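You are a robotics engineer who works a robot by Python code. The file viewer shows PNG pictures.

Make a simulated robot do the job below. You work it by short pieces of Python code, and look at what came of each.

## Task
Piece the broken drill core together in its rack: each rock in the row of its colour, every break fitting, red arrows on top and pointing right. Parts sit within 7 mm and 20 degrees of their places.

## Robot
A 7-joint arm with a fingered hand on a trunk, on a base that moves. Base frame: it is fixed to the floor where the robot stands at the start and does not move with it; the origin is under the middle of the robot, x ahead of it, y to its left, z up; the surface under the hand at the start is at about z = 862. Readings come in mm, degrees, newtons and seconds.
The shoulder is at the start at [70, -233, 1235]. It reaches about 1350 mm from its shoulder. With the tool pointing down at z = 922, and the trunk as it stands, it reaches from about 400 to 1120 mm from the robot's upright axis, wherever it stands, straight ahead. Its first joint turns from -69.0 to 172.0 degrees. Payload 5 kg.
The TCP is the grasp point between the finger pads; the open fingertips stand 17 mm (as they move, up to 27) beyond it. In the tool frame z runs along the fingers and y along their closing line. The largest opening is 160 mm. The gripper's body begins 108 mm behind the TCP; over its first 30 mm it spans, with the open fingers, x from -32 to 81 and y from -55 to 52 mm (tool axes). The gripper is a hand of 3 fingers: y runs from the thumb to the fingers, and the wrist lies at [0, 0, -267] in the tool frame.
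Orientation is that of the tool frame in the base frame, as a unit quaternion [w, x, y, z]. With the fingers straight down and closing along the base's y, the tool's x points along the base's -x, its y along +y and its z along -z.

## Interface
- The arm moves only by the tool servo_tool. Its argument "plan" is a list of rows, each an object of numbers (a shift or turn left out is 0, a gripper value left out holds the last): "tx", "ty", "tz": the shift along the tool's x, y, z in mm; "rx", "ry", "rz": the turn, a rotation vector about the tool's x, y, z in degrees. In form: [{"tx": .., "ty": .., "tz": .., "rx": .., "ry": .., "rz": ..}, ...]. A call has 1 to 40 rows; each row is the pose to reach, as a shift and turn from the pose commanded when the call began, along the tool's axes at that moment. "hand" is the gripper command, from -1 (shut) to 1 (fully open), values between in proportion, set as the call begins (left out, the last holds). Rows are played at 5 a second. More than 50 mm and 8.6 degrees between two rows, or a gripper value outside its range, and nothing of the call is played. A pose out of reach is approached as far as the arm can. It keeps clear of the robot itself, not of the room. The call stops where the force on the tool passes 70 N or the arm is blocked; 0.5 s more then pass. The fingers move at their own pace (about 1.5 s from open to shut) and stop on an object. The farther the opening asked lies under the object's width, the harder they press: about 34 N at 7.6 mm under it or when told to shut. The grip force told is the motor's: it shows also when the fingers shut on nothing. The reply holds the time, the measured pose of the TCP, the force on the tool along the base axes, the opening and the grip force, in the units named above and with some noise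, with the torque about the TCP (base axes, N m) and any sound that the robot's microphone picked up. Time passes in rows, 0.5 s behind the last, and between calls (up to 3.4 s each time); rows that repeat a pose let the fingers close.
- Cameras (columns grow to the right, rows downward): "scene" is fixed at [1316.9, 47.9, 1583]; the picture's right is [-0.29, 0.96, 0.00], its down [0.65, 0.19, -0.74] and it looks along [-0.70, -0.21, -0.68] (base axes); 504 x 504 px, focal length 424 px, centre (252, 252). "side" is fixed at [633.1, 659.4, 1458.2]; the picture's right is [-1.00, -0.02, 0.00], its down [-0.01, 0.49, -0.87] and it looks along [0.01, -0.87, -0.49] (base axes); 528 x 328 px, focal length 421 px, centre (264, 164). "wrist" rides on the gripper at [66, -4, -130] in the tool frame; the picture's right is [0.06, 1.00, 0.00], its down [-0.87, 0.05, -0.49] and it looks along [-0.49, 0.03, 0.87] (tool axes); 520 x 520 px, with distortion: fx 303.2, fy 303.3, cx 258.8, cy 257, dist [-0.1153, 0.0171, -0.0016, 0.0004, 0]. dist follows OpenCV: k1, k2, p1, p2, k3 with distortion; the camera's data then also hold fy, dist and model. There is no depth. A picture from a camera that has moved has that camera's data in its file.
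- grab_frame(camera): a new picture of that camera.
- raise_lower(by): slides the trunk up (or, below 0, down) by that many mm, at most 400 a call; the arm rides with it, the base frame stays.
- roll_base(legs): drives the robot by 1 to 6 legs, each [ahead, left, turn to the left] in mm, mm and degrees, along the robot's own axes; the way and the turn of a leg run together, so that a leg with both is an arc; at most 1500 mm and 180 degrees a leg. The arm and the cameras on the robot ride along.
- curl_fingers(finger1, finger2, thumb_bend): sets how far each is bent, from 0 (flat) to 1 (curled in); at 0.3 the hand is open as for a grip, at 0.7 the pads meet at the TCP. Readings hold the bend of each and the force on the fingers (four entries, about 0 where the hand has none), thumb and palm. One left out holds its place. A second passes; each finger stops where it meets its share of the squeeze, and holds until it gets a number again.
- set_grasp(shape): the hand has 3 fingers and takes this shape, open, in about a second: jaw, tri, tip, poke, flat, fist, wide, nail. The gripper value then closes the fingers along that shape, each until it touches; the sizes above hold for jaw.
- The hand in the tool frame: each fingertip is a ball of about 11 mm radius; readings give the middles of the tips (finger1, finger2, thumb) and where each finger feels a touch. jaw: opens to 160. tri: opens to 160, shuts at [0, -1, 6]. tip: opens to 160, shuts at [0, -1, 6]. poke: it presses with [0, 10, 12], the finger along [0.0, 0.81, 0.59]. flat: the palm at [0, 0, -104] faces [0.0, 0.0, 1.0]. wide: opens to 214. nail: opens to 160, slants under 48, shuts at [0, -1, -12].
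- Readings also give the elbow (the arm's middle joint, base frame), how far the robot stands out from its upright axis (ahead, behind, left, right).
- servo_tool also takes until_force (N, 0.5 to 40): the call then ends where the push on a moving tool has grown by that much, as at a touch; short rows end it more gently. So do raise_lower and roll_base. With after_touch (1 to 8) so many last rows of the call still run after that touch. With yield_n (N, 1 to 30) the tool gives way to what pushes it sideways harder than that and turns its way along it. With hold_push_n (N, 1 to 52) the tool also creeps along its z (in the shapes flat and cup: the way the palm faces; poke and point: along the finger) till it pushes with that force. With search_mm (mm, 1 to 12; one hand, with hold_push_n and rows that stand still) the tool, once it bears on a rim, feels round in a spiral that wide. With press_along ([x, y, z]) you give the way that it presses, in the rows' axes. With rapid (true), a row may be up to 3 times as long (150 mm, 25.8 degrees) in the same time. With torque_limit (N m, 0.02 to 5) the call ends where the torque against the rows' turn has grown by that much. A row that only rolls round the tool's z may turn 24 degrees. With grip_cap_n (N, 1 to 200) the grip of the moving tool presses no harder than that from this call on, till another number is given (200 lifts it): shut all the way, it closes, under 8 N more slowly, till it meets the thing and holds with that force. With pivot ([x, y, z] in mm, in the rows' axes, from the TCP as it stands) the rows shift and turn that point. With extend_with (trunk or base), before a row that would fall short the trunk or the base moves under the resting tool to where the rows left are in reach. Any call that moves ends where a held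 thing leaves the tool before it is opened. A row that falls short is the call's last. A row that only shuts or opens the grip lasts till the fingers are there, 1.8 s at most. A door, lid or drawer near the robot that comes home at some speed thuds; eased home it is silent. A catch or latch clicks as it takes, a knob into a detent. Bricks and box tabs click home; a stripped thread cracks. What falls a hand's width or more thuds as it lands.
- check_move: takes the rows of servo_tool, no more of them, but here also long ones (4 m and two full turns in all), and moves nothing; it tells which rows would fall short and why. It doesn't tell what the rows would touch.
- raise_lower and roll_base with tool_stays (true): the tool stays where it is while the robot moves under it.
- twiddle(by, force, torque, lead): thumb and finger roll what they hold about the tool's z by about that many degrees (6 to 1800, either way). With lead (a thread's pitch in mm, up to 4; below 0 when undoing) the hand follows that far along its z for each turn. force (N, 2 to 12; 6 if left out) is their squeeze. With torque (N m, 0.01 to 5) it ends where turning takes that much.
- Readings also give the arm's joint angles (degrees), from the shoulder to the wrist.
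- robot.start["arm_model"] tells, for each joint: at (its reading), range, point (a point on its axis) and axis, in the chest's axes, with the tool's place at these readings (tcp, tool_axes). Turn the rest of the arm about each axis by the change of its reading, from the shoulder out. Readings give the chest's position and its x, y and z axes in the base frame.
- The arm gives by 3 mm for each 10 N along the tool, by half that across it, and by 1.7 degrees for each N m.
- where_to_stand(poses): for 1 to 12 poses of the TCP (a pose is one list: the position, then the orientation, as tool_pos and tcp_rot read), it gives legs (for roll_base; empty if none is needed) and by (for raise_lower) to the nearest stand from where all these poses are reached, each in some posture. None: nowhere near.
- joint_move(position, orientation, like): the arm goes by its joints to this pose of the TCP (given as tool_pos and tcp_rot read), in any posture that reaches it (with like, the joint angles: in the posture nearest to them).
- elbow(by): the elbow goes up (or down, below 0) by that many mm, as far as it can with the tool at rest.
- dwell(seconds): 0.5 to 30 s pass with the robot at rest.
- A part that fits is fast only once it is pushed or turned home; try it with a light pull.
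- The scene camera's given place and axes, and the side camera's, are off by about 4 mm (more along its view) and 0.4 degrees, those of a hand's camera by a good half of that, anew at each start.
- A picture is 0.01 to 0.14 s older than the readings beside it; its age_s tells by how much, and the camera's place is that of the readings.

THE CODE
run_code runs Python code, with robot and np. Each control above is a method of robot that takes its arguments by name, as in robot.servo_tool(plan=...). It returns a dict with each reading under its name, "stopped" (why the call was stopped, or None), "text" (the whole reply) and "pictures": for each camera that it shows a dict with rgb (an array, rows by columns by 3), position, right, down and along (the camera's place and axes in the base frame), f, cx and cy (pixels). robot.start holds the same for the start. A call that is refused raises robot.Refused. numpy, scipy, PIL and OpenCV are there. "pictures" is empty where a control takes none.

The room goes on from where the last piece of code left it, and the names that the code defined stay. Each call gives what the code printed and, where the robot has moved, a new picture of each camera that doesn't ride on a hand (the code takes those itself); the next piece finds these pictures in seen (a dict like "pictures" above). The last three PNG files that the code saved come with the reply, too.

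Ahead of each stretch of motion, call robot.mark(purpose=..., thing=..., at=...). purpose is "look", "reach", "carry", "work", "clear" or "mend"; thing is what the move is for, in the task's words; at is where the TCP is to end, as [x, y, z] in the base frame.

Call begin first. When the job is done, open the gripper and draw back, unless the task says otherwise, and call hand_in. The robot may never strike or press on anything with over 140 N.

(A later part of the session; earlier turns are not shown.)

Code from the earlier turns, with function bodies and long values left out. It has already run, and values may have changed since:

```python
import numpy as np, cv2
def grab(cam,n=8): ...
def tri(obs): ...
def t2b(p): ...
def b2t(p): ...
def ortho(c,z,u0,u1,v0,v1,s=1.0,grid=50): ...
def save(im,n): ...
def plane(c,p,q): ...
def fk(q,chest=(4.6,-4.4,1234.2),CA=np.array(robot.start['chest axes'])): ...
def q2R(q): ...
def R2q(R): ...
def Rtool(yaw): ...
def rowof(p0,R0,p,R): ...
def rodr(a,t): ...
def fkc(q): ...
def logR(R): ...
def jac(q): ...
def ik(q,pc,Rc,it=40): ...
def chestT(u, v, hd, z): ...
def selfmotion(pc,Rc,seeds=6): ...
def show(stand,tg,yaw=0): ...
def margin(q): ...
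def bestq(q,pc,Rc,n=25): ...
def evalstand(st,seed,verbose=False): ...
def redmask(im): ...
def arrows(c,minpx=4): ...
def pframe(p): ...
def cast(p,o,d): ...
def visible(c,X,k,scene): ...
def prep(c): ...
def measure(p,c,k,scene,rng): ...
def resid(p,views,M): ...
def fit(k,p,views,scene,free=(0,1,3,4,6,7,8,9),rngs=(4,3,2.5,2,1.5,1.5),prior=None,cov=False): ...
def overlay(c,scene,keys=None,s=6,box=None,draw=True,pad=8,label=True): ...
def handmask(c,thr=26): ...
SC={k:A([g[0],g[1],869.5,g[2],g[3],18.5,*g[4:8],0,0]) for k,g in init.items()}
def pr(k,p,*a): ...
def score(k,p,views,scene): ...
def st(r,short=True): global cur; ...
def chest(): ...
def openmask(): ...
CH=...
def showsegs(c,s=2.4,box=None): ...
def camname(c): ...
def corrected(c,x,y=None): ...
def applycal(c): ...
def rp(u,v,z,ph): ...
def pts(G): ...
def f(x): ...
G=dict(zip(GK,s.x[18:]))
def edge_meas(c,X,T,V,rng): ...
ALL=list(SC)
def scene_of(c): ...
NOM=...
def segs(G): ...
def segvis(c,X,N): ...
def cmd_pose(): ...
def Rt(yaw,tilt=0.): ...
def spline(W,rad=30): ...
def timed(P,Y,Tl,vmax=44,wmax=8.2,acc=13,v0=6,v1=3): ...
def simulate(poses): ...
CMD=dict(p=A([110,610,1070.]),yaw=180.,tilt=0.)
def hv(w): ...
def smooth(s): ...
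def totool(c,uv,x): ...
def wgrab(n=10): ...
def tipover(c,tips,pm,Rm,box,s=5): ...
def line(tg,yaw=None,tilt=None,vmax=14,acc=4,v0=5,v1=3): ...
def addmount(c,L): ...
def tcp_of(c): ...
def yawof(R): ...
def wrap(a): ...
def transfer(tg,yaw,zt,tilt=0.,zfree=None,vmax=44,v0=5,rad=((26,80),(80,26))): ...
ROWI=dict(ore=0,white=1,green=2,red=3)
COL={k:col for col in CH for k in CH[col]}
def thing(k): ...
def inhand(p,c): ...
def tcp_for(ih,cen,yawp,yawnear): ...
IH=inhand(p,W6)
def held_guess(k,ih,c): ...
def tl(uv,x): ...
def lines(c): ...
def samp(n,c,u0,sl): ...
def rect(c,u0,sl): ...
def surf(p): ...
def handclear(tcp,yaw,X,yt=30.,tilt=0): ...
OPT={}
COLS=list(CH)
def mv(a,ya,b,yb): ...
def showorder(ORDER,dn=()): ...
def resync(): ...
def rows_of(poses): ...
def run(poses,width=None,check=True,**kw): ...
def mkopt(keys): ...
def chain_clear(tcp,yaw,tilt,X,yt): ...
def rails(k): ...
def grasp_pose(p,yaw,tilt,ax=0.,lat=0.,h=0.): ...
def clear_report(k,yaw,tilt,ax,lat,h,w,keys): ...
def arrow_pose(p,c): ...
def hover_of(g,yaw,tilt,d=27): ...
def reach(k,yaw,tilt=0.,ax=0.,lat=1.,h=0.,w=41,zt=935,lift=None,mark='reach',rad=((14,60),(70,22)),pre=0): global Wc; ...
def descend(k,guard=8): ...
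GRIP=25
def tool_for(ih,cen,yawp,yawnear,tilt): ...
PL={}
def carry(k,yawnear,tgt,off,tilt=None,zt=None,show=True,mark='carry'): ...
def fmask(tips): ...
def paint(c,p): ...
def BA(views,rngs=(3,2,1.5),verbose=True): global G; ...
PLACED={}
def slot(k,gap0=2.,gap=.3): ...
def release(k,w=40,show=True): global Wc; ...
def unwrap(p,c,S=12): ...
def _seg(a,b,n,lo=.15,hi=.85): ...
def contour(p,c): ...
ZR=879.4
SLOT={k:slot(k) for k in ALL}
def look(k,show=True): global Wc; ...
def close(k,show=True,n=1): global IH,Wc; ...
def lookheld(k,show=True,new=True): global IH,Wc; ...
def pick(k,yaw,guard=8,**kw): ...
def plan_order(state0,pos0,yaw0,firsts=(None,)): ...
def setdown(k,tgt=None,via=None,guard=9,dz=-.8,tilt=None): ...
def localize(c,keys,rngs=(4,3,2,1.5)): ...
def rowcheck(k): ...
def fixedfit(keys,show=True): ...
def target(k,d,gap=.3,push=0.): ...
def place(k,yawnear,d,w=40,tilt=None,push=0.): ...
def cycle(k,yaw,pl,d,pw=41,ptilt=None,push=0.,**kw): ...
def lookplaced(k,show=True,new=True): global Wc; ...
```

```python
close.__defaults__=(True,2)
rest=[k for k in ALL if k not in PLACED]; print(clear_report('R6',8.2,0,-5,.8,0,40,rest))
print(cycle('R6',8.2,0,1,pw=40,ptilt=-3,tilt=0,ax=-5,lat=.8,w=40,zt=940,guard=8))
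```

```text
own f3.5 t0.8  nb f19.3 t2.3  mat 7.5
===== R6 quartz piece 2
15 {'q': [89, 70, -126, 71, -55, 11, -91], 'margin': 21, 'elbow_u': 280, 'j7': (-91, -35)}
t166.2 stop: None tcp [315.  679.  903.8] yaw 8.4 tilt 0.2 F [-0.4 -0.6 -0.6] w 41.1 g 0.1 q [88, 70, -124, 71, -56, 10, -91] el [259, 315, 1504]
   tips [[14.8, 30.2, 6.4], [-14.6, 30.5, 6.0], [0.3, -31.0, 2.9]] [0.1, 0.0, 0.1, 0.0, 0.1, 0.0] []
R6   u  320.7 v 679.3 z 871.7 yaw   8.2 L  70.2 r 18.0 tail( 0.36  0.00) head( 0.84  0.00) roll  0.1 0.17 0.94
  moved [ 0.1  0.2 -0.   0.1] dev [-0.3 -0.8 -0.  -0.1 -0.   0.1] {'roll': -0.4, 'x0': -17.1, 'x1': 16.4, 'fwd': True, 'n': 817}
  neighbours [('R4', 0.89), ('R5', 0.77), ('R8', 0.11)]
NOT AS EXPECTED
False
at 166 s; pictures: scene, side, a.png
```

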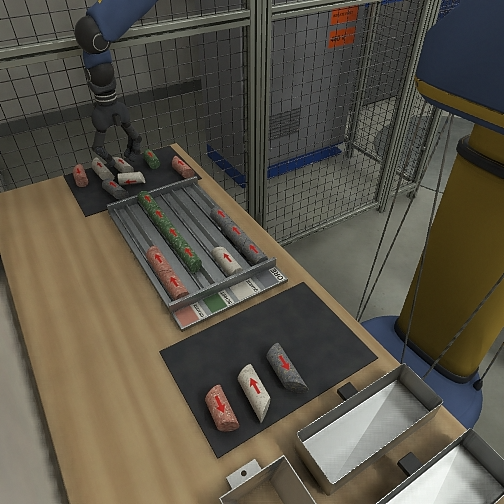

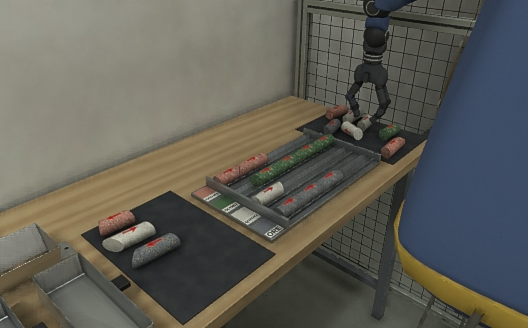

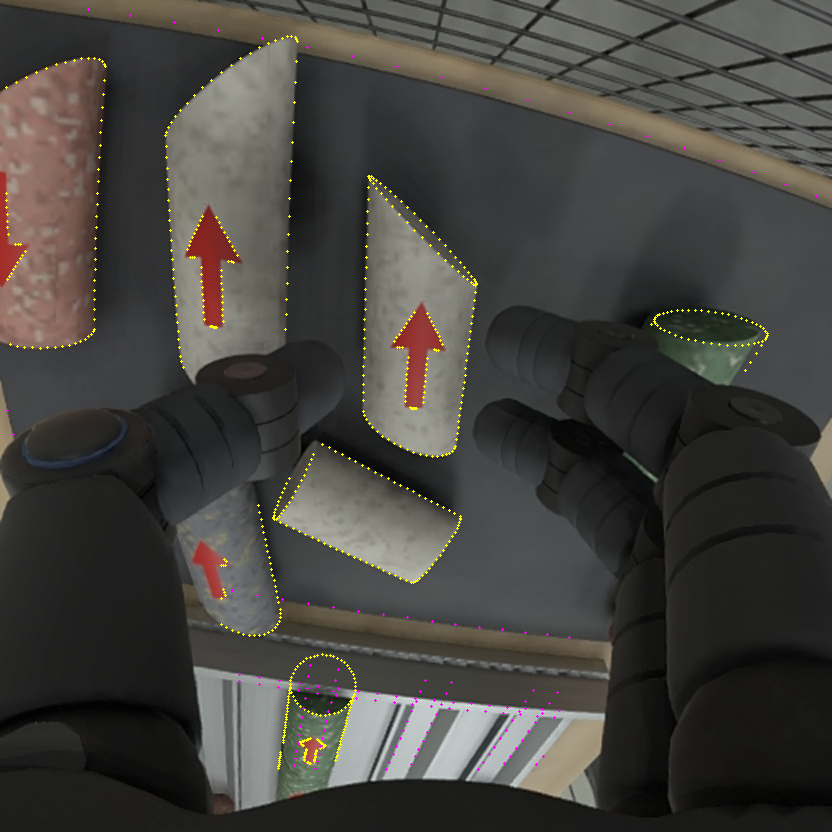

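```python
S6=applycal(grab('scene',12)); D6=applycal(grab('side',12))
p,e=fit('R8',SC['R8'],[Wc,S6,D6],SC,free=(0,1,3),rngs=(8,6,4,3,2,1.5)); pr('R8',SC['R8']); pr('R8',p,e); SC['R8']=p
def finish(k,pl,d,pw=41,ptilt=None,push=0.,guard=8):
    r=descend(k,guard)
    if r['stopped'] or abs(r['ft_force'][2])>5: print('DESCENT RESISTED'); return False
    return close(k) and place(k,pl,d,w=pw,tilt=ptilt,push=push)
print(finish('R6',0,1,pw=40,ptilt=-3))
```

```text
R8   u  312.7 v 582.1 z 871.7 yaw  -5.6 L  70.0 r 18.0 tail( 0.00  0.00) head(-0.36  0.00) roll  0.0
R8   u  312.9 v 583.9 z 871.7 yaw  -2.9 L  70.0 r 18.0 tail( 0.00  0.00) head(-0.36  0.00) roll  0.0 0.31
corr [-0.4 -1.8 -0.3] -0.3
t167.9 stop: None tcp [314.9 675.5 877.6] yaw 7.9 tilt 0.3 F [0.3 0.3 0.8] w 41.1 g 0.2 q [84, 69, -122, 70, -54, 10, -91] el [256, 318, 1484]
   tips [[14.8, 30.2, 6.4], [-14.6, 30.5, 6.0], [0.3, -31.0, 2.9]] [0.0, 0.0, 0.1, 0.0, 0.1, 0.0] []
t169.0 stop: None tcp [315.  675.8 877.2] yaw 7.9 tilt 0.3 F [0.2 0.3 0.9] w 33.8 g 24.4 q [84, 69, -122, 70, -54, 10, -91] el [256, 318, 1484]
   tips [[14.9, 25.4, 5.6], [-15.2, 26.3, 4.7], [-0.8, -26.0, 3.9]] [10.2, 10.2, 0.1, 0.0, 20.3, 0.1] ['mean force: [0.07, -0.04, -0.01]', 'touch: [[14.9, 18.4, 5.3], [-14.9, 18.5, 5.3], [0.0, -17.1, 3.6]]']
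R6   u  318.1 v 677.1 z 867.8 yaw   8.7 L  70.2 r 18.0 tail( 0.36  0.00) head( 0.84  0.00) roll  5.4 0.42 0.67
  in hand [ 2.  -0.5  9.3]
17 {'q': [84, 52, -116, 110, -64, -11, -31], 'margin': 18, 'elbow_u': 274, 'j7': (-91, -30)}
t172.8 stop: None tcp [-171.8  620.3  902. ] yaw -0.7 tilt 3.3 F [ 0.2  0.1 -1.5] w 33.2 g 24.9 q [83, 52, -115, 109, -64, -12, -32] el [154, 457, 1466]
   tips [[15.1, 25.4, 6.0], [-15.2, 26.3, 4.7], [-0.8, -26.0, 3.9]] [10.0, 10.1, 0.0, 0.1, 20.1, 0.1] ['touch: [[15.6, 18.0, 4.6], [-15.2, 17.4, 5.4], [-0.6, -18.1, 4.3]]']
  dev [-0.7  0.1 -0.1  0.   0.   0.1] in hand [ 2.6 -1.   8. ] was [ 2.  -0.5  9.3] score 0.60
R6   u -169.2 v 621.3 z 894.5 yaw  -1.2 L  70.2 r 18.0 tail( 0.36  0.00) head( 0.84  0.00) roll  3.1 4.56
  target [-175.2  619.5  879.4]
  neighbours [('R7', 0.41), ('L2', 0.37), ('L8', 0.7), ('L4', 0.55), ('R10', 0.72), ('L7', 0.85)]
delta [ -6.   -1.9 -15.9] 1.0
t174.7 stop: None tcp [-179.6  618.   887.7] yaw 0.2 tilt 2.9 F [ 0.4  0.2 -1.8] w 33.2 g 25.1 q [81, 51, -115, 108, -63, -13, -32] el [149, 461, 1458]
   tips [[15.1, 25.4, 6.0], [-15.2, 26.3, 4.7], [-0.8, -26.0, 3.9]] [10.0, 10.0, 0.0, 0.1, 20.1, 0.0] ['touch: [[15.1, 18.2, 5.4], [-15.2, 18.2, 4.5], [0.1, -17.3, 4.4]]']
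t175.8 stop: None tcp [-178.5  619.   887. ] yaw 0.2 tilt 2.9 F [0.1 0.9 0.4] w 39.9 g 0.1 q [81, 51, -115, 109, -63, -13, -32] el [148, 464, 1457]
   tips [[15.6, 29.6, 6.3], [-14.9, 28.6, 6.1], [-0.3, -30.3, 3.7]] [0.0, 0.0, 0.1, 0.1, 0.2, 0.1] ['mean force: [0.29, -0.01, -1.23]']
R6   u -174.2 v 618.9 z 879.1 yaw  -0.3 L  70.2 r 18.0 tail( 0.36  0.00) head( 0.84  0.00) roll  0.4 0.15 0.75
  off target [ 1.  -0.6 -0.3] off slot [ 0.8 -0.6] dev [-0.   0.4  0.4 -0.1  0.   0. ]
  nb L8 moved [-0.7 -0.1  0.1] 0.81
  gaps white [1.2 2.  nan nan nan nan]
True
at 176 s; pictures: scene, side, a.png, b.png
```

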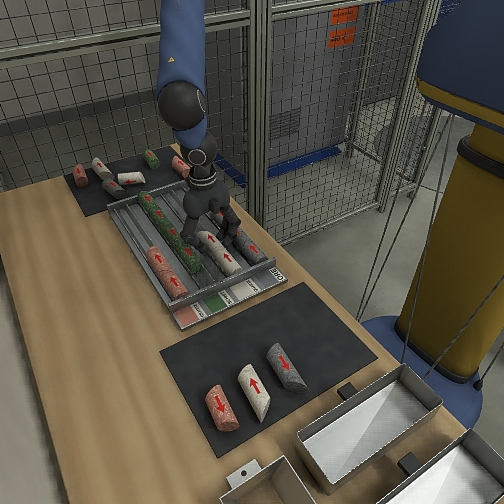

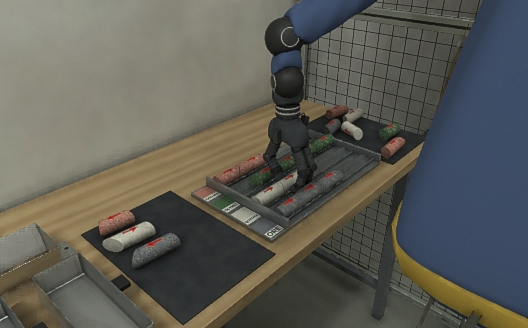

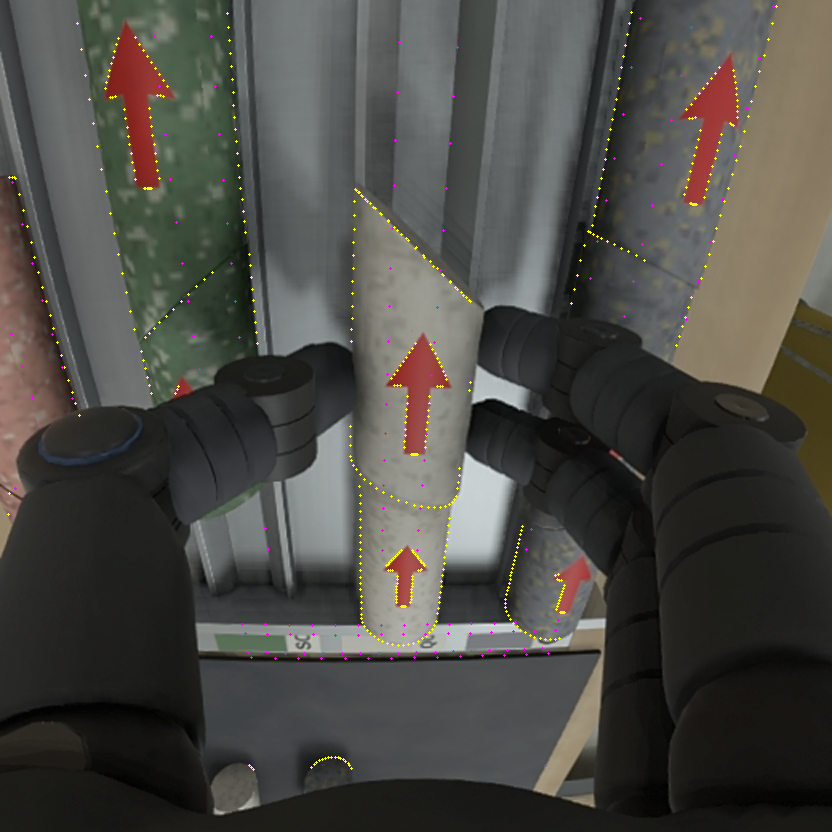

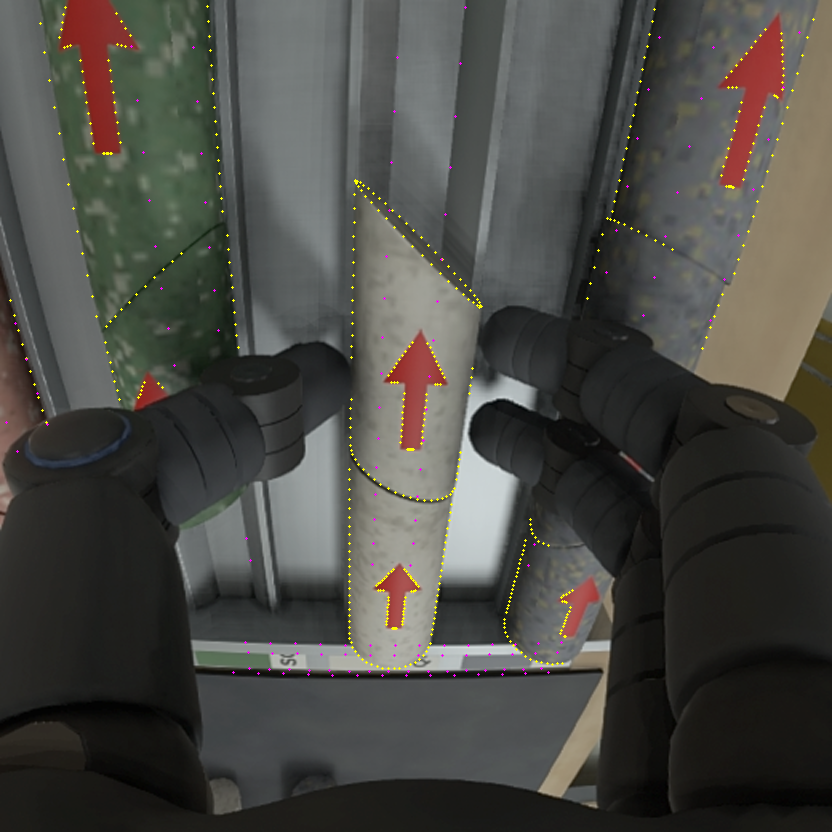

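```python
def bestfit(k,p0,free):
    out=[]
    for rg in ((2,1.5,1.5),(4,3,2,1.5,1.5),(7,5,3,2,1.5,1.5)):
        p,e=fit(k,p0,[Wc],SC,free=free,rngs=rg); out.append((score(k,p,[Wc],SC),e,p))
    s_,e,p=max(out,key=lambda x:x[0]); return p,e,s_
def close(k,show=True,n=2):
    global Wc,IH
    r=run([(CMD['p'],CMD['yaw'],CMD['tilt'])]*n,width=20,grip_cap_n=GRIP)
    Wc=wgrab(); addmount(Wc,cur); localize(Wc,[j for j in ALL if j!=k])
    p,e,s_=bestfit(k,SC[k],(0,1,3,10)); p,e=fit(k,p,[Wc],SC,free=(0,1,2,3,10),rngs=(1.5,1.5)); pr(k,p,e,s_); SC[k]=p; IH=inhand(p,Wc); print('  in hand',IH[0].round(1))
    if show: save(showsegs(Wc,1.6),'b.png')
    return 28<r['width']<36 and r['grasp_force']>15 and min(r['finger forces'][:2])>3
def lookheld(k,show=True,new=True):
    global Wc,IH
    if new: Wc=wgrab(); addmount(Wc,cur)
    SC[k]=held_guess(k,IH,Wc)
    p,e,s_=bestfit(k,SC[k],(0,1,2,3,10)); p2,e2=fit(k,p,[Wc],SC,free=(0,1,2,3,10,11),rngs=(1.5,1.5))
    if score(k,p2,[Wc],SC)>s_+.02: p=p2
    ih=inhand(p,Wc); SC[k]=p
    dev=localize(Wc,[j for j in ALL if j!=k])
    print('  dev',dev.round(1),'in hand',ih[0].round(1),'was',IH[0].round(1),'score %.2f'%s_); ok=s_>.4 and np.linalg.norm(ih[0]-IH[0])<3
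    IH=ih; SC[k]=held_guess(k,IH,Wc); pr(k,SC[k],SC[k][11]); print('  target',PL[k]['tgt'].round(1))
    bad=[(j,float(round(score(j,SC[j],[Wc],SC),2))) for j in PLACED if j!=k and np.linalg.norm(SC[j][:2]-p[:2])<130 and measure(SC[j],Wc,j,SC,1.5) is not None]; print('  neighbours',bad)
    if show: save(showsegs(Wc,1.6),'a.png')
    return ok and all(s>.2 for j,s in bad if COL[j]==COL[k])
def lookplaced(k,show=True,new=True):
    global Wc
    if new: Wc=wgrab(); addmount(Wc,cur)
    p=SC[k].copy(); p[:3]=PL[k]['tgt']; p[3]=G['phi']; p[10]=p[11]=0; SC[k]=p
    dev=localize(Wc,[j for j in ALL if j!=k and not (j in PLACED and COL[j]==COL[k])])
    p,e,s_=bestfit(k,p,(0,1,2,3,10))
    SC[k]=p; PLACED[k]=Wc; pr(k,p,e,s_); print('  off target',(p[:3]-PL[k]['tgt']).round(1),'off slot',(p[:2]-SLOT[k][:2]).round(1),'dev',dev.round(1))
print(cycle('L5',-5.8,-180,1,pw=41,tilt=0,ax=0,lat=.3,w=42,zt=940,guard=0))
```

```text
===== L5 ore piece 4
14 {'q': [80, 14, -108, 94, -70, -11, -2], 'margin': 13, 'elbow_u': 159, 'j7': (-32, -1)}
t178.9 stop: None tcp [-559.5  667.4  905.4] yaw -5.9 tilt 0.2 F [0.4 0.2 0.9] w 42.8 g 0.1 q [80, 14, -109, 95, -70, -11, -2] el [-167, 618, 1421]
   tips [[15.3, 31.6, 5.5], [-14.3, 30.6, 6.3], [-0.1, -31.8, 5.0]] [0.0, 0.0, 0.0, 0.1, 0.1, 0.1] []
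L5   u -559.2 v 669.8 z 871.7 yaw 174.1 L  89.9 r 18.0 tail(-0.36  0.00) head( 0.84  0.00) roll -0.6 0.23 0.73
  moved [ 0.2  0.1 -0.1 -0.6] dev [ 0.   0.1 -0.   0.  -0.   0. ] {'roll': 0.3, 'x0': -17.5, 'x1': 16.0, 'fwd': True, 'n': 806}
  neighbours [('L3', 0.74)]
corr [0.5 0.9 0.5] 0.1
t180.1 stop: None tcp [-559.6  670.4  878.1] yaw -5.9 tilt 0.2 F [-1.  -0.8  0.6] w 42.8 g 0.0 q [78, 14, -110, 92, -68, -12, -4] el [-170, 614, 1402]
   tips [[15.3, 31.6, 5.5], [-14.3, 30.6, 6.3], [-0.1, -31.8, 5.0]] [0.0, 0.0, 0.0, 0.0, 0.0, 0.1] []
t181.2 stop: None tcp [-559.5  670.3  878. ] yaw -5.9 tilt 0.2 F [-0.3 -0.1  0. ] w 33.1 g 25.5 q [78, 14, -110, 92, -68, -12, -4] el [-168, 616, 1404]
   tips [[15.3, 26.8, 5.9], [-15.0, 26.9, 4.7], [-0.3, -25.0, 4.5]] [10.5, 9.7, 0.0, 0.1, 20.3, 0.0] ['mean force: [0.02, -0.17, 0.37]', 'touch: [[14.6, 18.8, 4.9], [-15.1, 18.9, 5.6], [0.0, -15.9, 3.8]]']
L5   u -559.3 v 670.0 z 871.4 yaw 174.1 L  89.9 r 18.0 tail(-0.36  0.00) head( 0.84  0.00) roll -1.0 0.24 0.7
  in hand [-0.1  0.8  6.3]
27 {'q': [70, 73, -101, 113, -63, -17, 130], 'margin': 11, 'elbow_u': 270, 'j7': (-3, 131)}
t187.1 stop: None tcp [-10.4 547.1 899.7] yaw 179.6 tilt 0.2 F [-0.5  0.7 -2.9] w 33.0 g 25.1 q [72, 72, -104, 114, -63, -18, 131] el [265, 290, 1458]
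   tips [[15.3, 26.8, 5.9], [-15.0, 26.9, 4.7], [-0.3, -25.0, 4.5]] [11.1, 10.4, 0.0, 0.0, 21.5, 0.1] ['touch: [[14.9, 18.5, 5.9], [-15.0, 18.0, 5.4], [-0.7, -14.9, 4.3]]']
  dev [ 1.3  0.3  0.3 -0.1 -0.  -0. ] in hand [-0.2  0.9  6.6] was [-0.1  0.8  6.3] score 0.58
L5   u   -9.9 v 550.0 z 893.5 yaw  -0.1 L  89.9 r 18.0 tail(-0.36  0.00) head( 0.84  0.00) roll -1.1 0.52
  target [-15.  548.8 879.4]
  neighbours [('L7', 0.74)]
delta [ -5.2  -1.2 -14.9] -0.1
t188.7 stop: None tcp [-16.7 547.6 885.2] yaw 179.6 tilt 0.2 F [ 0.5  0.5 -1.7] w 33.2 g 24.5 q [71, 71, -104, 113, -62, -18, 131] el [263, 293, 1449]
   tips [[15.3, 26.8, 5.9], [-15.0, 26.9, 4.7], [-0.3, -25.0, 4.5]] [11.4, 10.5, 0.0, 0.0, 21.5, 0.0] ['touch: [[14.8, 18.7, 6.1], [-14.5, 18.5, 5.7], [0.3, -15.8, 4.0]]']
t190.0 stop: None tcp [-17.1 546.3 885.1] yaw 179.7 tilt 0.2 F [0.3 0.1 0.5] w 41.0 g 0.0 q [70, 71, -104, 113, -62, -18, 131] el [263, 293, 1449]
   tips [[14.9, 31.1, 5.3], [-14.4, 30.4, 6.2], [0.0, -30.9, 3.8]] [0.0, 0.0, 0.0, 0.1, 0.1, 0.1] ['mean force: [-0.12, -0.45, 0.13]']
L5   u  -15.9 v 548.6 z 879.6 yaw  -0.1 L  89.9 r 18.0 tail(-0.36  0.00) head( 0.84  0.00) roll -0.2 0.25 0.75
  off target [-0.9 -0.2  0.2] off slot [-1.2 -0.2] dev [-0.9  0.2 -0.4  0.   0.   0. ]
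  nb L7 moved [-0.8 -0.2  0.7] 0.77
  gaps ore [ 1.9  0.6 -1.   0.2  nan  nan]
True
at 190 s; pictures: scene, side, a.png, b.png
```

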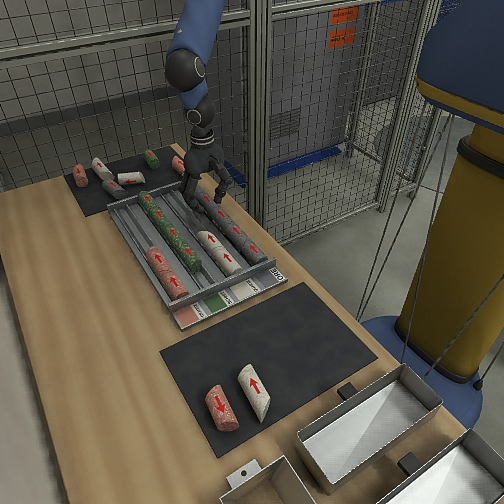

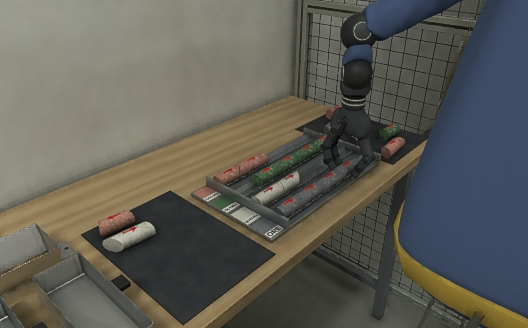

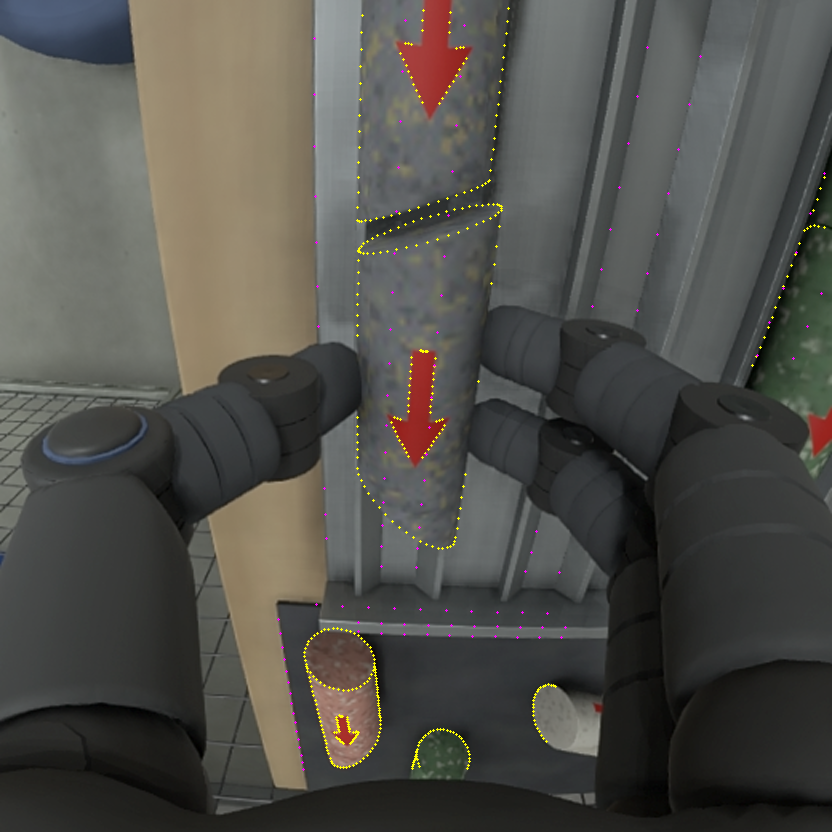

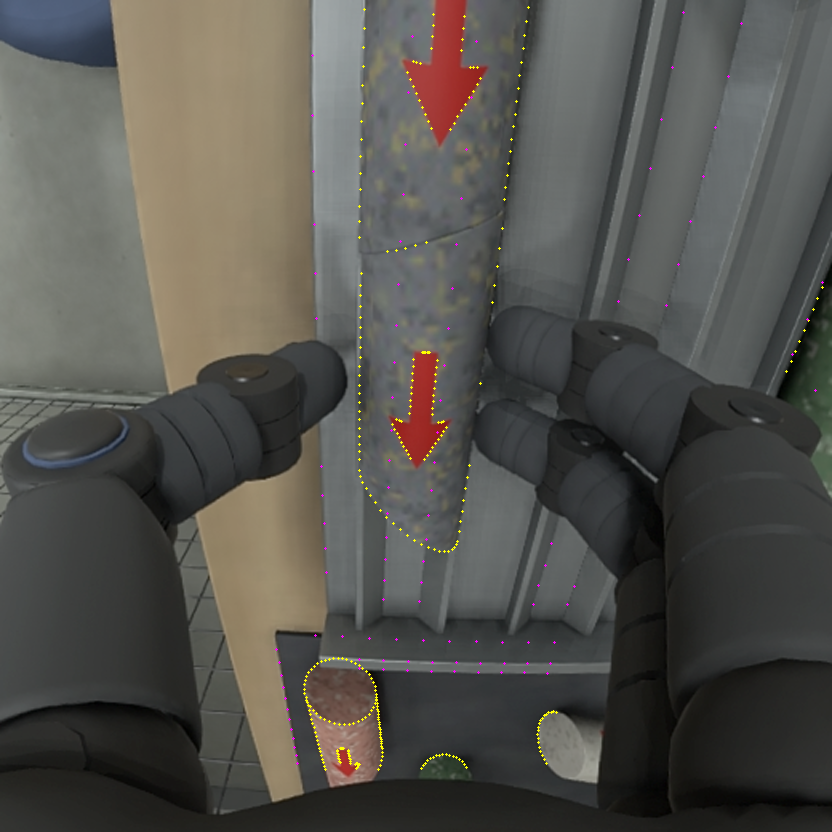

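```python
mkopt([k for k in ALL if k not in PLACED])
for k in ALL:
    if k not in PLACED:
        OPT[k]=[(y,pl,{j:v for j,v in cl.items() if j not in PLACED}) for y,pl,cl in OPT[k]]; print(k,[(float(y),pl,{j:(float(a),float(b)) for j,(a,b) in cl.items()}) for y,pl,cl in OPT[k]])
print(COLS)
for c_,o in plan_order((2,-4,2,4),CMD['p'],-180.,(None,'R3','R8','R4','L1')): print(round(c_)); showorder(o,PLACED)
```

```text
L1 [(-5.8, -180, {'L3': (0.5, 72.0)})]
L3 [(-5.4, 0, {})]
R2 [(-185.6, 0, {}), (-5.6, -180, {'R4': (-4.6, 66.6)})]
R3 [(-168.6, -180, {'R5': (47.2, 3.3)}), (11.4, 0, {'R5': (-10.0, 49.4)})]
R4 [(-176.0, -180, {'R2': (-4.8, 66.4)}), (4.0, 0, {})]
R5 [(-111.6, -180, {'R4': (-50.0, -50.0)}), (68.4, 0, {'R4': (-50.0, -50.0)})]
R8 [(-182.9, -180, {}), (-2.9, 0, {})]
R9 [(-176.1, -180, {}), (3.9, 0, {})]
['red', 'green', 'white', 'ore']
8175
  R4 quartz piece 3 4.0 0 1 {} rack nb
  L3 quartz piece 4 -5.4 0 1 {} rack nb
  R8 schist piece 1 -2.9 0 -1 {} rack nb
  L1 granite piece 3 -5.8 -180 1 {} 
  R5 quartz piece 5 -111.6 -180 1 {} rack nb
  R9 granite piece 4 -176.1 -180 1 {} 
  R2 granite piece 5 -185.6 0 1 {} rack nb
  R3 ore piece 5 11.4 0 1 {} 
8317
  R3 ore piece 5 -168.6 -180 1 {'R5': (47.2, 3.3)} 
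  R4 quartz piece 3 4.0 0 1 {} rack nb
  L3 quartz piece 4 -5.4 0 1 {} rack nb
  R8 schist piece 1 -2.9 0 -1 {} rack nb
  L1 granite piece 3 -5.8 -180 1 {} 
  R5 quartz piece 5 -111.6 -180 1 {} rack nb
  R9 granite piece 4 -176.1 -180 1 {} 
  R2 granite piece 5 -185.6 0 1 {} rack nb
8420
  R8 schist piece 1 -182.9 -180 -1 {} rack nb
  R4 quartz piece 3 4.0 0 1 {} rack nb
  L3 quartz piece 4 -5.4 0 1 {} rack nb
  L1 granite piece 3 -5.8 -180 1 {} 
  R5 quartz piece 5 -111.6 -180 1 {} rack nb
  R9 granite piece 4 -176.1 -180 1 {} 
  R2 granite piece 5 -185.6 0 1 {} rack nb
  R3 ore piece 5 11.4 0 1 {} 
8175
  R4 quartz piece 3 4.0 0 1 {} rack nb
  L3 quartz piece 4 -5.4 0 1 {} rack nb
  R8 schist piece 1 -2.9 0 -1 {} rack nb
  L1 granite piece 3 -5.8 -180 1 {} 
  R5 quartz piece 5 -111.6 -180 1 {} rack nb
  R9 granite piece 4 -176.1 -180 1 {} 
  R2 granite piece 5 -185.6 0 1 {} rack nb
  R3 ore piece 5 11.4 0 1 {} 
8750
  L1 granite piece 3 -5.8 -180 1 {'L3': (0.5, 72.0)} 
  R3 ore piece 5 -168.6 -180 1 {'R5': (47.2, 3.3)} 
  R9 granite piece 4 -176.1 -180 1 {} 
  R2 granite piece 5 -185.6 0 1 {} rack nb
  R4 quartz piece 3 4.0 0 1 {} rack nb
  R8 schist piece 1 -2.9 0 -1 {} rack nb
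  L3 quartz piece 4 -5.4 0 1 {} rack nb
  R5 quartz piece 5 68.4 0 1 {} rack nb
at 190 s; pictures: none, as the robot has not moved
```

```python
print(cycle('R4',4,0,1,pw=40,push=1.0,tilt=-3,ax=0,lat=.3,w=41,zt=940,guard=0))
```

```text
===== R4 quartz piece 3
28 {'q': [82, 59, -120, 52, -61, 18, -93], 'margin': 17, 'elbow_u': 283, 'j7': (-93, 132)}
t196.0 stop: None tcp [336.7 745.3 903.9] yaw 4.1 tilt 3.2 F [ 0.  -0.9  0.3] w 42.1 g 0.0 q [83, 60, -120, 53, -61, 17, -93] el [207, 397, 1469]
   tips [[14.9, 31.1, 5.3], [-15.0, 31.2, 6.1], [-0.1, -31.7, 4.2]] [0.1, 0.0, 0.0, 0.1, 0.0, 0.1] []
R4   u  335.8 v 744.0 z 871.7 yaw   4.0 L  95.3 r 18.0 tail( 0.84  0.00) head(-0.84  0.00) roll  0.3 0.21 0.91
  moved [-0.1  0.  -0.1  0.3] dev [-0.2 -0.6 -1.  -0.1 -0.   0.1] {'roll': -0.2, 'x0': -17.0, 'x1': 16.1, 'fwd': True, 'n': 769}
  neighbours [('R2', 0.82)]
corr [-0.7 -0.6  0.1] -0.2
t197.4 stop: None tcp [335.3 744.6 878.4] yaw 4.1 tilt 3.2 F [-0.3 -0.7 -0.1] w 42.1 g 0.0 q [80, 59, -119, 52, -59, 18, -93] el [202, 401, 1455]
   tips [[14.9, 31.1, 5.3], [-15.0, 31.2, 6.1], [-0.1, -31.7, 4.2]] [0.1, 0.0, 0.0, 0.1, 0.0, 0.0] []
t199.0 stop: None tcp [335.5 744.5 877.9] yaw 4.1 tilt 3.2 F [-0.7 -0.7  0.4] w 32.1 g 25.0 q [80, 59, -119, 52, -59, 18, -93] el [202, 401, 1455]
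   tips [[15.0, 26.3, 5.8], [-15.0, 25.7, 6.1], [-0.1, -26.4, 3.7]] [11.3, 10.3, 0.0, 0.0, 21.5, 0.0] ['mean force: [-0.16, 0.24, -0.14]', 'touch: [[14.8, 17.6, 4.8], [-15.5, 17.8, 4.9], [0.1, -16.9, 4.7]]']
R4   u  335.6 v 744.1 z 871.2 yaw   4.1 L  95.3 r 18.0 tail( 0.84  0.00) head(-0.84  0.00) roll  0.2 0.17 0.86
  in hand [-1.   0.1  6.3]
16 {'q': [82, 59, -114, 107, -64, -10, -41], 'margin': 18, 'elbow_u': 252, 'j7': (-93, -40)}
t203.3 stop: None tcp [-85.3 618.3 898.8] yaw 0.0 tilt 3.0 F [ 0.2 -0.4 -3.1] w 32.1 g 25.2 q [83, 59, -115, 107, -63, -10, -41] el [203, 405, 1474]
   tips [[15.0, 26.3, 5.8], [-15.0, 25.7, 6.1], [-0.1, -26.4, 3.7]] [11.3, 10.3, 0.0, 0.0, 21.6, 0.1] ['touch: [[15.6, 17.6, 4.8], [-15.5, 17.8, 5.3], [0.0, -17.4, 3.6]]']
  dev [ 0.2 -0.5  0.3 -0.1  0.   0. ] in hand [-1.1 -0.1  6.8] was [-1.   0.1  6.3] score 0.74
R4   u  -86.5 v 619.0 z 892.7 yaw   0.0 L  95.3 r 18.0 tail( 0.84  0.00) head(-0.84  0.00) roll  0.3 -0.11
  target [-92.4 619.1 879.4]
  neighbours [('L2', 0.5), ('L9', 0.66), ('L4', 0.3), ('R10', 0.68), ('R6', 0.75), ('L5', 0.75)]
delta [ -5.9   0.2 -14.1] -0.3
t204.7 stop: None tcp [-91.  620.2 886.3] yaw -0.5 tilt 3.1 F [ 0.5 -0.7 -2.3] w 32.1 g 24.7 q [82, 58, -115, 106, -62, -11, -41] el [196, 413, 1467]
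   tips [[15.0, 26.3, 5.8], [-15.0, 25.7, 6.1], [-0.1, -26.4, 3.7]] [11.3, 10.5, 0.0, 0.0, 21.6, 0.0] ['touch: [[14.9, 17.7, 5.4], [-15.0, 18.0, 5.5], [0.0, -17.2, 3.8]]']
t205.7 stop: None tcp [-91.7 618.4 885.5] yaw -0.5 tilt 3.1 F [ 0.4  0.1 -0.5] w 38.1 g 0.0 q [82, 58, -115, 106, -62, -11, -41] el [196, 411, 1464]
   tips [[14.7, 29.4, 6.4], [-15.1, 28.5, 6.0], [0.3, -30.1, 4.5]] [0.0, 0.0, 0.0, 0.0, 0.1, 0.1] ['mean force: [-0.34, -0.59, 0.04]']
R4   u  -92.8 v 619.6 z 878.9 yaw  -0.3 L  95.3 r 18.0 tail( 0.84  0.00) head(-0.84  0.00) roll  0.2 0.13 0.75
  off target [-0.4  0.4 -0.5] off slot [-0.6  0.4] dev [-0.   0.7  0.6 -0.2  0.1 -0. ]
  nb R6 moved [-2.3  0.8 -0.5] 0.77
  gaps white [ 1.2 -0.3  1.2  nan  nan  nan]
True
at 206 s; pictures: scene, side, a.png, b.png
```

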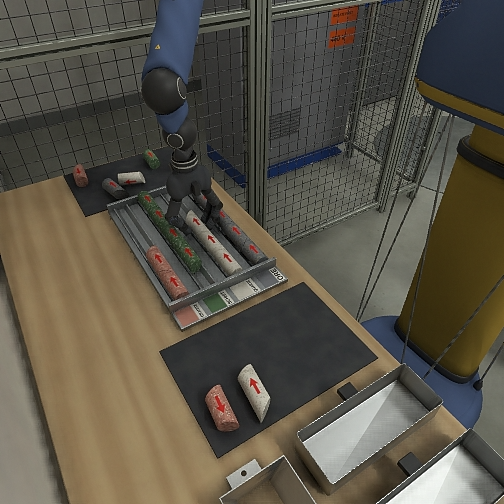

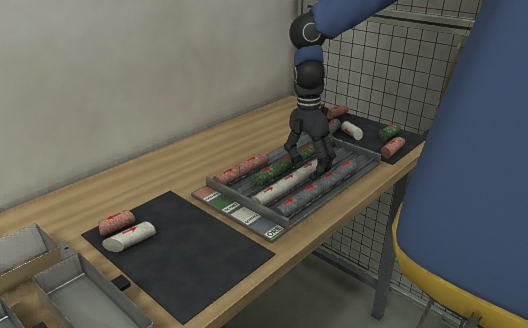

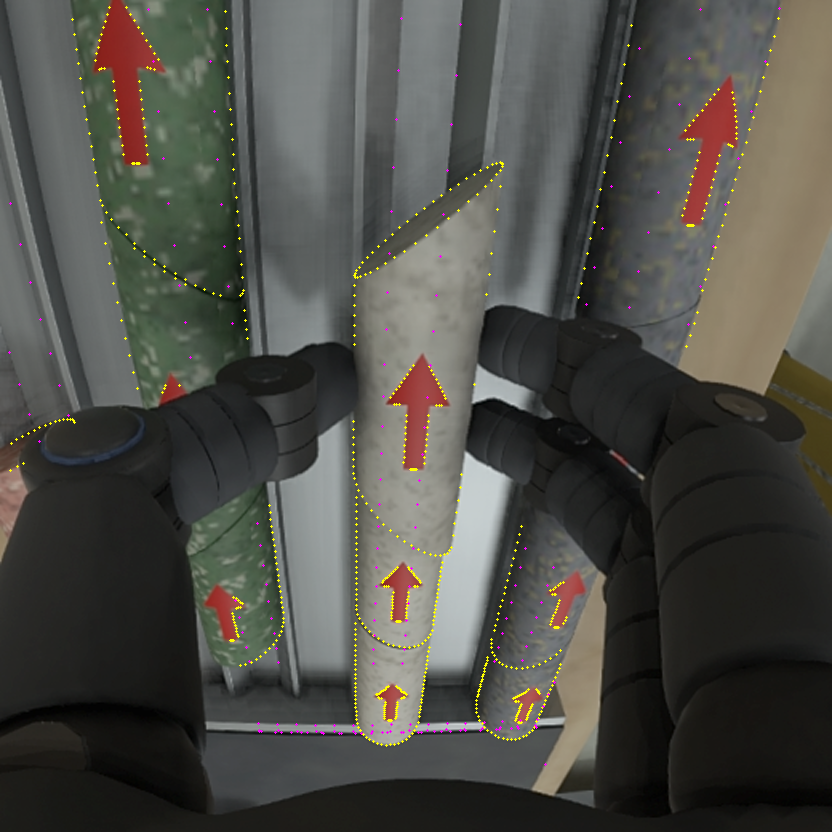

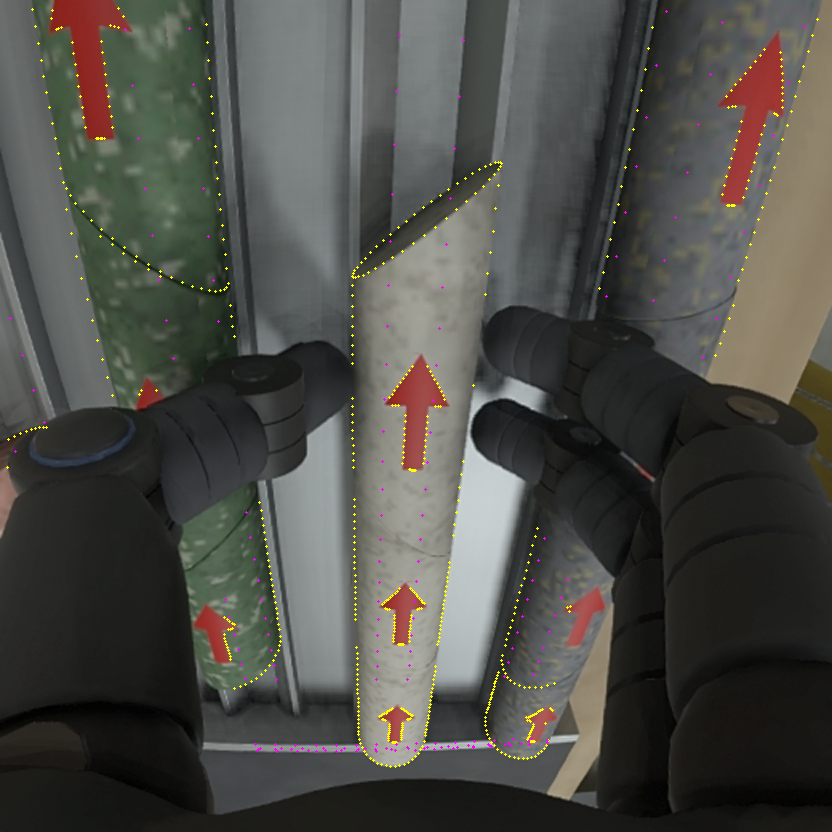

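```python
target.__defaults__=(.7,0.)
print(cycle('L3',-5.4,0,1,pw=40,tilt=-3,ax=0,lat=.3,w=41,zt=940,guard=0))
```

```text
===== L3 quartz piece 4
17 {'q': [80, 11, -107, 80, -70, -4, -13], 'margin': 12, 'elbow_u': 205, 'j7': (-41, -11)}
t209.6 stop: None tcp [-569.5  744.   904.3] yaw -5.5 tilt 3.3 F [0.2 0.1 0.5] w 42.2 g 0.1 q [80, 11, -107, 81, -70, -4, -12] el [-195, 619, 1422]
   tips [[14.7, 31.3, 6.0], [-14.3, 31.3, 5.6], [0.4, -32.2, 4.3]] [0.0, 0.0, 0.0, 0.1, 0.0, 0.1] []
L3   u -568.9 v 742.4 z 871.7 yaw  -5.7 L  85.6 r 18.0 tail(-0.84  0.00) head(-0.36  0.00) roll  0.2 0.23 0.87
  moved [ 0.  -0.  -0.2  0.2] dev [ 0.7 -0.1  0.9  0.  -0.1 -0. ] {'roll': -0.6, 'x0': -17.2, 'x1': 16.6, 'fwd': True, 'n': 771}
  neighbours [('L1', 0.7)]
corr [ 0.7 -0.4 -0.7] -0.2
t211.0 stop: None tcp [-568.4  743.3  877.4] yaw -5.5 tilt 3.3 F [ 0.9 -0.9 -0.1] w 42.2 g 0.0 q [78, 11, -108, 79, -69, -5, -14] el [-202, 618, 1402]
   tips [[14.7, 31.3, 6.0], [-14.3, 31.3, 5.6], [0.4, -32.2, 4.3]] [0.1, 0.0, 0.0, 0.1, 0.0, 0.0] []
t212.2 stop: None tcp [-568.4  743.4  877. ] yaw -5.5 tilt 3.3 F [-0.1  0.1 -1. ] w 32.8 g 25.3 q [78, 11, -108, 79, -69, -5, -14] el [-199, 619, 1402]
   tips [[15.5, 24.5, 6.2], [-14.5, 25.6, 5.8], [0.7, -27.2, 4.1]] [10.8, 10.9, 0.0, 0.1, 21.4, 0.0] ['mean force: [-0.16, 0.07, 0.03]', 'touch: [[15.0, 17.0, 4.7], [-15.0, 17.1, 5.1], [0.4, -18.2, 3.9]]']
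L3   u -569.1 v 742.7 z 870.7 yaw  -5.5 L  85.6 r 18.0 tail(-0.84  0.00) head(-0.36  0.00) roll  0.1 0.22 0.74
  in hand [-0.2 -0.5  5.5]
19 {'q': [83, 66, -116, 103, -61, -8, -51], 'margin': 13, 'elbow_u': 239, 'j7': (-51, -11)}
t216.5 stop: None tcp [  4.5 619.1 898.9] yaw -0.5 tilt 3.2 F [ 0.1  0.2 -2.5] w 32.4 g 25.0 q [83, 65, -116, 103, -62, -8, -50] el [235, 355, 1482]
   tips [[15.5, 24.5, 6.2], [-14.5, 25.6, 5.8], [-0.6, -25.7, 3.5]] [10.7, 10.8, 0.0, 0.0, 21.4, 0.1] ['touch: [[14.7, 16.4, 5.2], [-14.8, 17.3, 5.0], [-0.5, -18.0, 4.0]]']
  dev [ 0.2 -0.6  0.4 -0.1 -0.  -0.1] in hand [-0.4 -0.7  5.9] was [-0.2 -0.5  5.5] score 0.66
L3   u    3.2 v 619.4 z 892.4 yaw  -0.4 L  85.6 r 18.0 tail(-0.84  0.00) head(-0.36  0.00) roll  0.5 -0.24
  target [ -2.1 618.7 879.4]
  neighbours [('L6', 0.7), ('L9', 0.78), ('L4', 0.32), ('L7', 0.5), ('L5', 0.4), ('R4', 0.69)]
delta [ -5.3  -0.6 -13.8] 0.2
t217.8 stop: None tcp [ -4.1 618.4 885.1] yaw -0.1 tilt 3.1 F [ 0.8  0.7 -1. ] w 32.4 g 24.8 q [82, 64, -116, 103, -61, -9, -50] el [233, 362, 1476]
   tips [[15.5, 24.5, 6.2], [-14.5, 25.6, 5.8], [-0.6, -25.7, 3.5]] [10.7, 10.5, 0.0, 0.1, 21.8, 0.0] ['touch: [[14.7, 17.2, 4.4], [-14.9, 16.5, 5.2], [-0.6, -18.0, 3.4]]']
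t219.1 stop: None tcp [ -4.  618.5 885.3] yaw -0.1 tilt 3.1 F [-0.7 -0.5 -0.4] w 40.3 g 0.0 q [82, 64, -116, 103, -61, -9, -51] el [233, 362, 1476]
   tips [[15.1, 29.5, 5.8], [-15.5, 30.2, 6.7], [0.8, -31.7, 3.7]] [0.0, 0.0, 0.0, 0.1, 0.0, 0.0] ['mean force: [-0.05, -0.63, -0.86]']
L3   u   -3.1 v 618.8 z 878.9 yaw  -0.2 L  85.6 r 18.0 tail(-0.84  0.00) head(-0.36  0.00) roll  0.1 0.16 0.7
  off target [-1.   0.1 -0.5] off slot [-1.2  0.1] dev [ 0.1  0.  -0.8 -0.  -0.  -0.1]
  nb R4 moved [-1.9 -0.5 -0.7] 0.78
  gaps white [ 1.2 -0.3 -0.7  1.6  nan  nan]
True
at 219 s; pictures: scene, side, a.png, b.png
```

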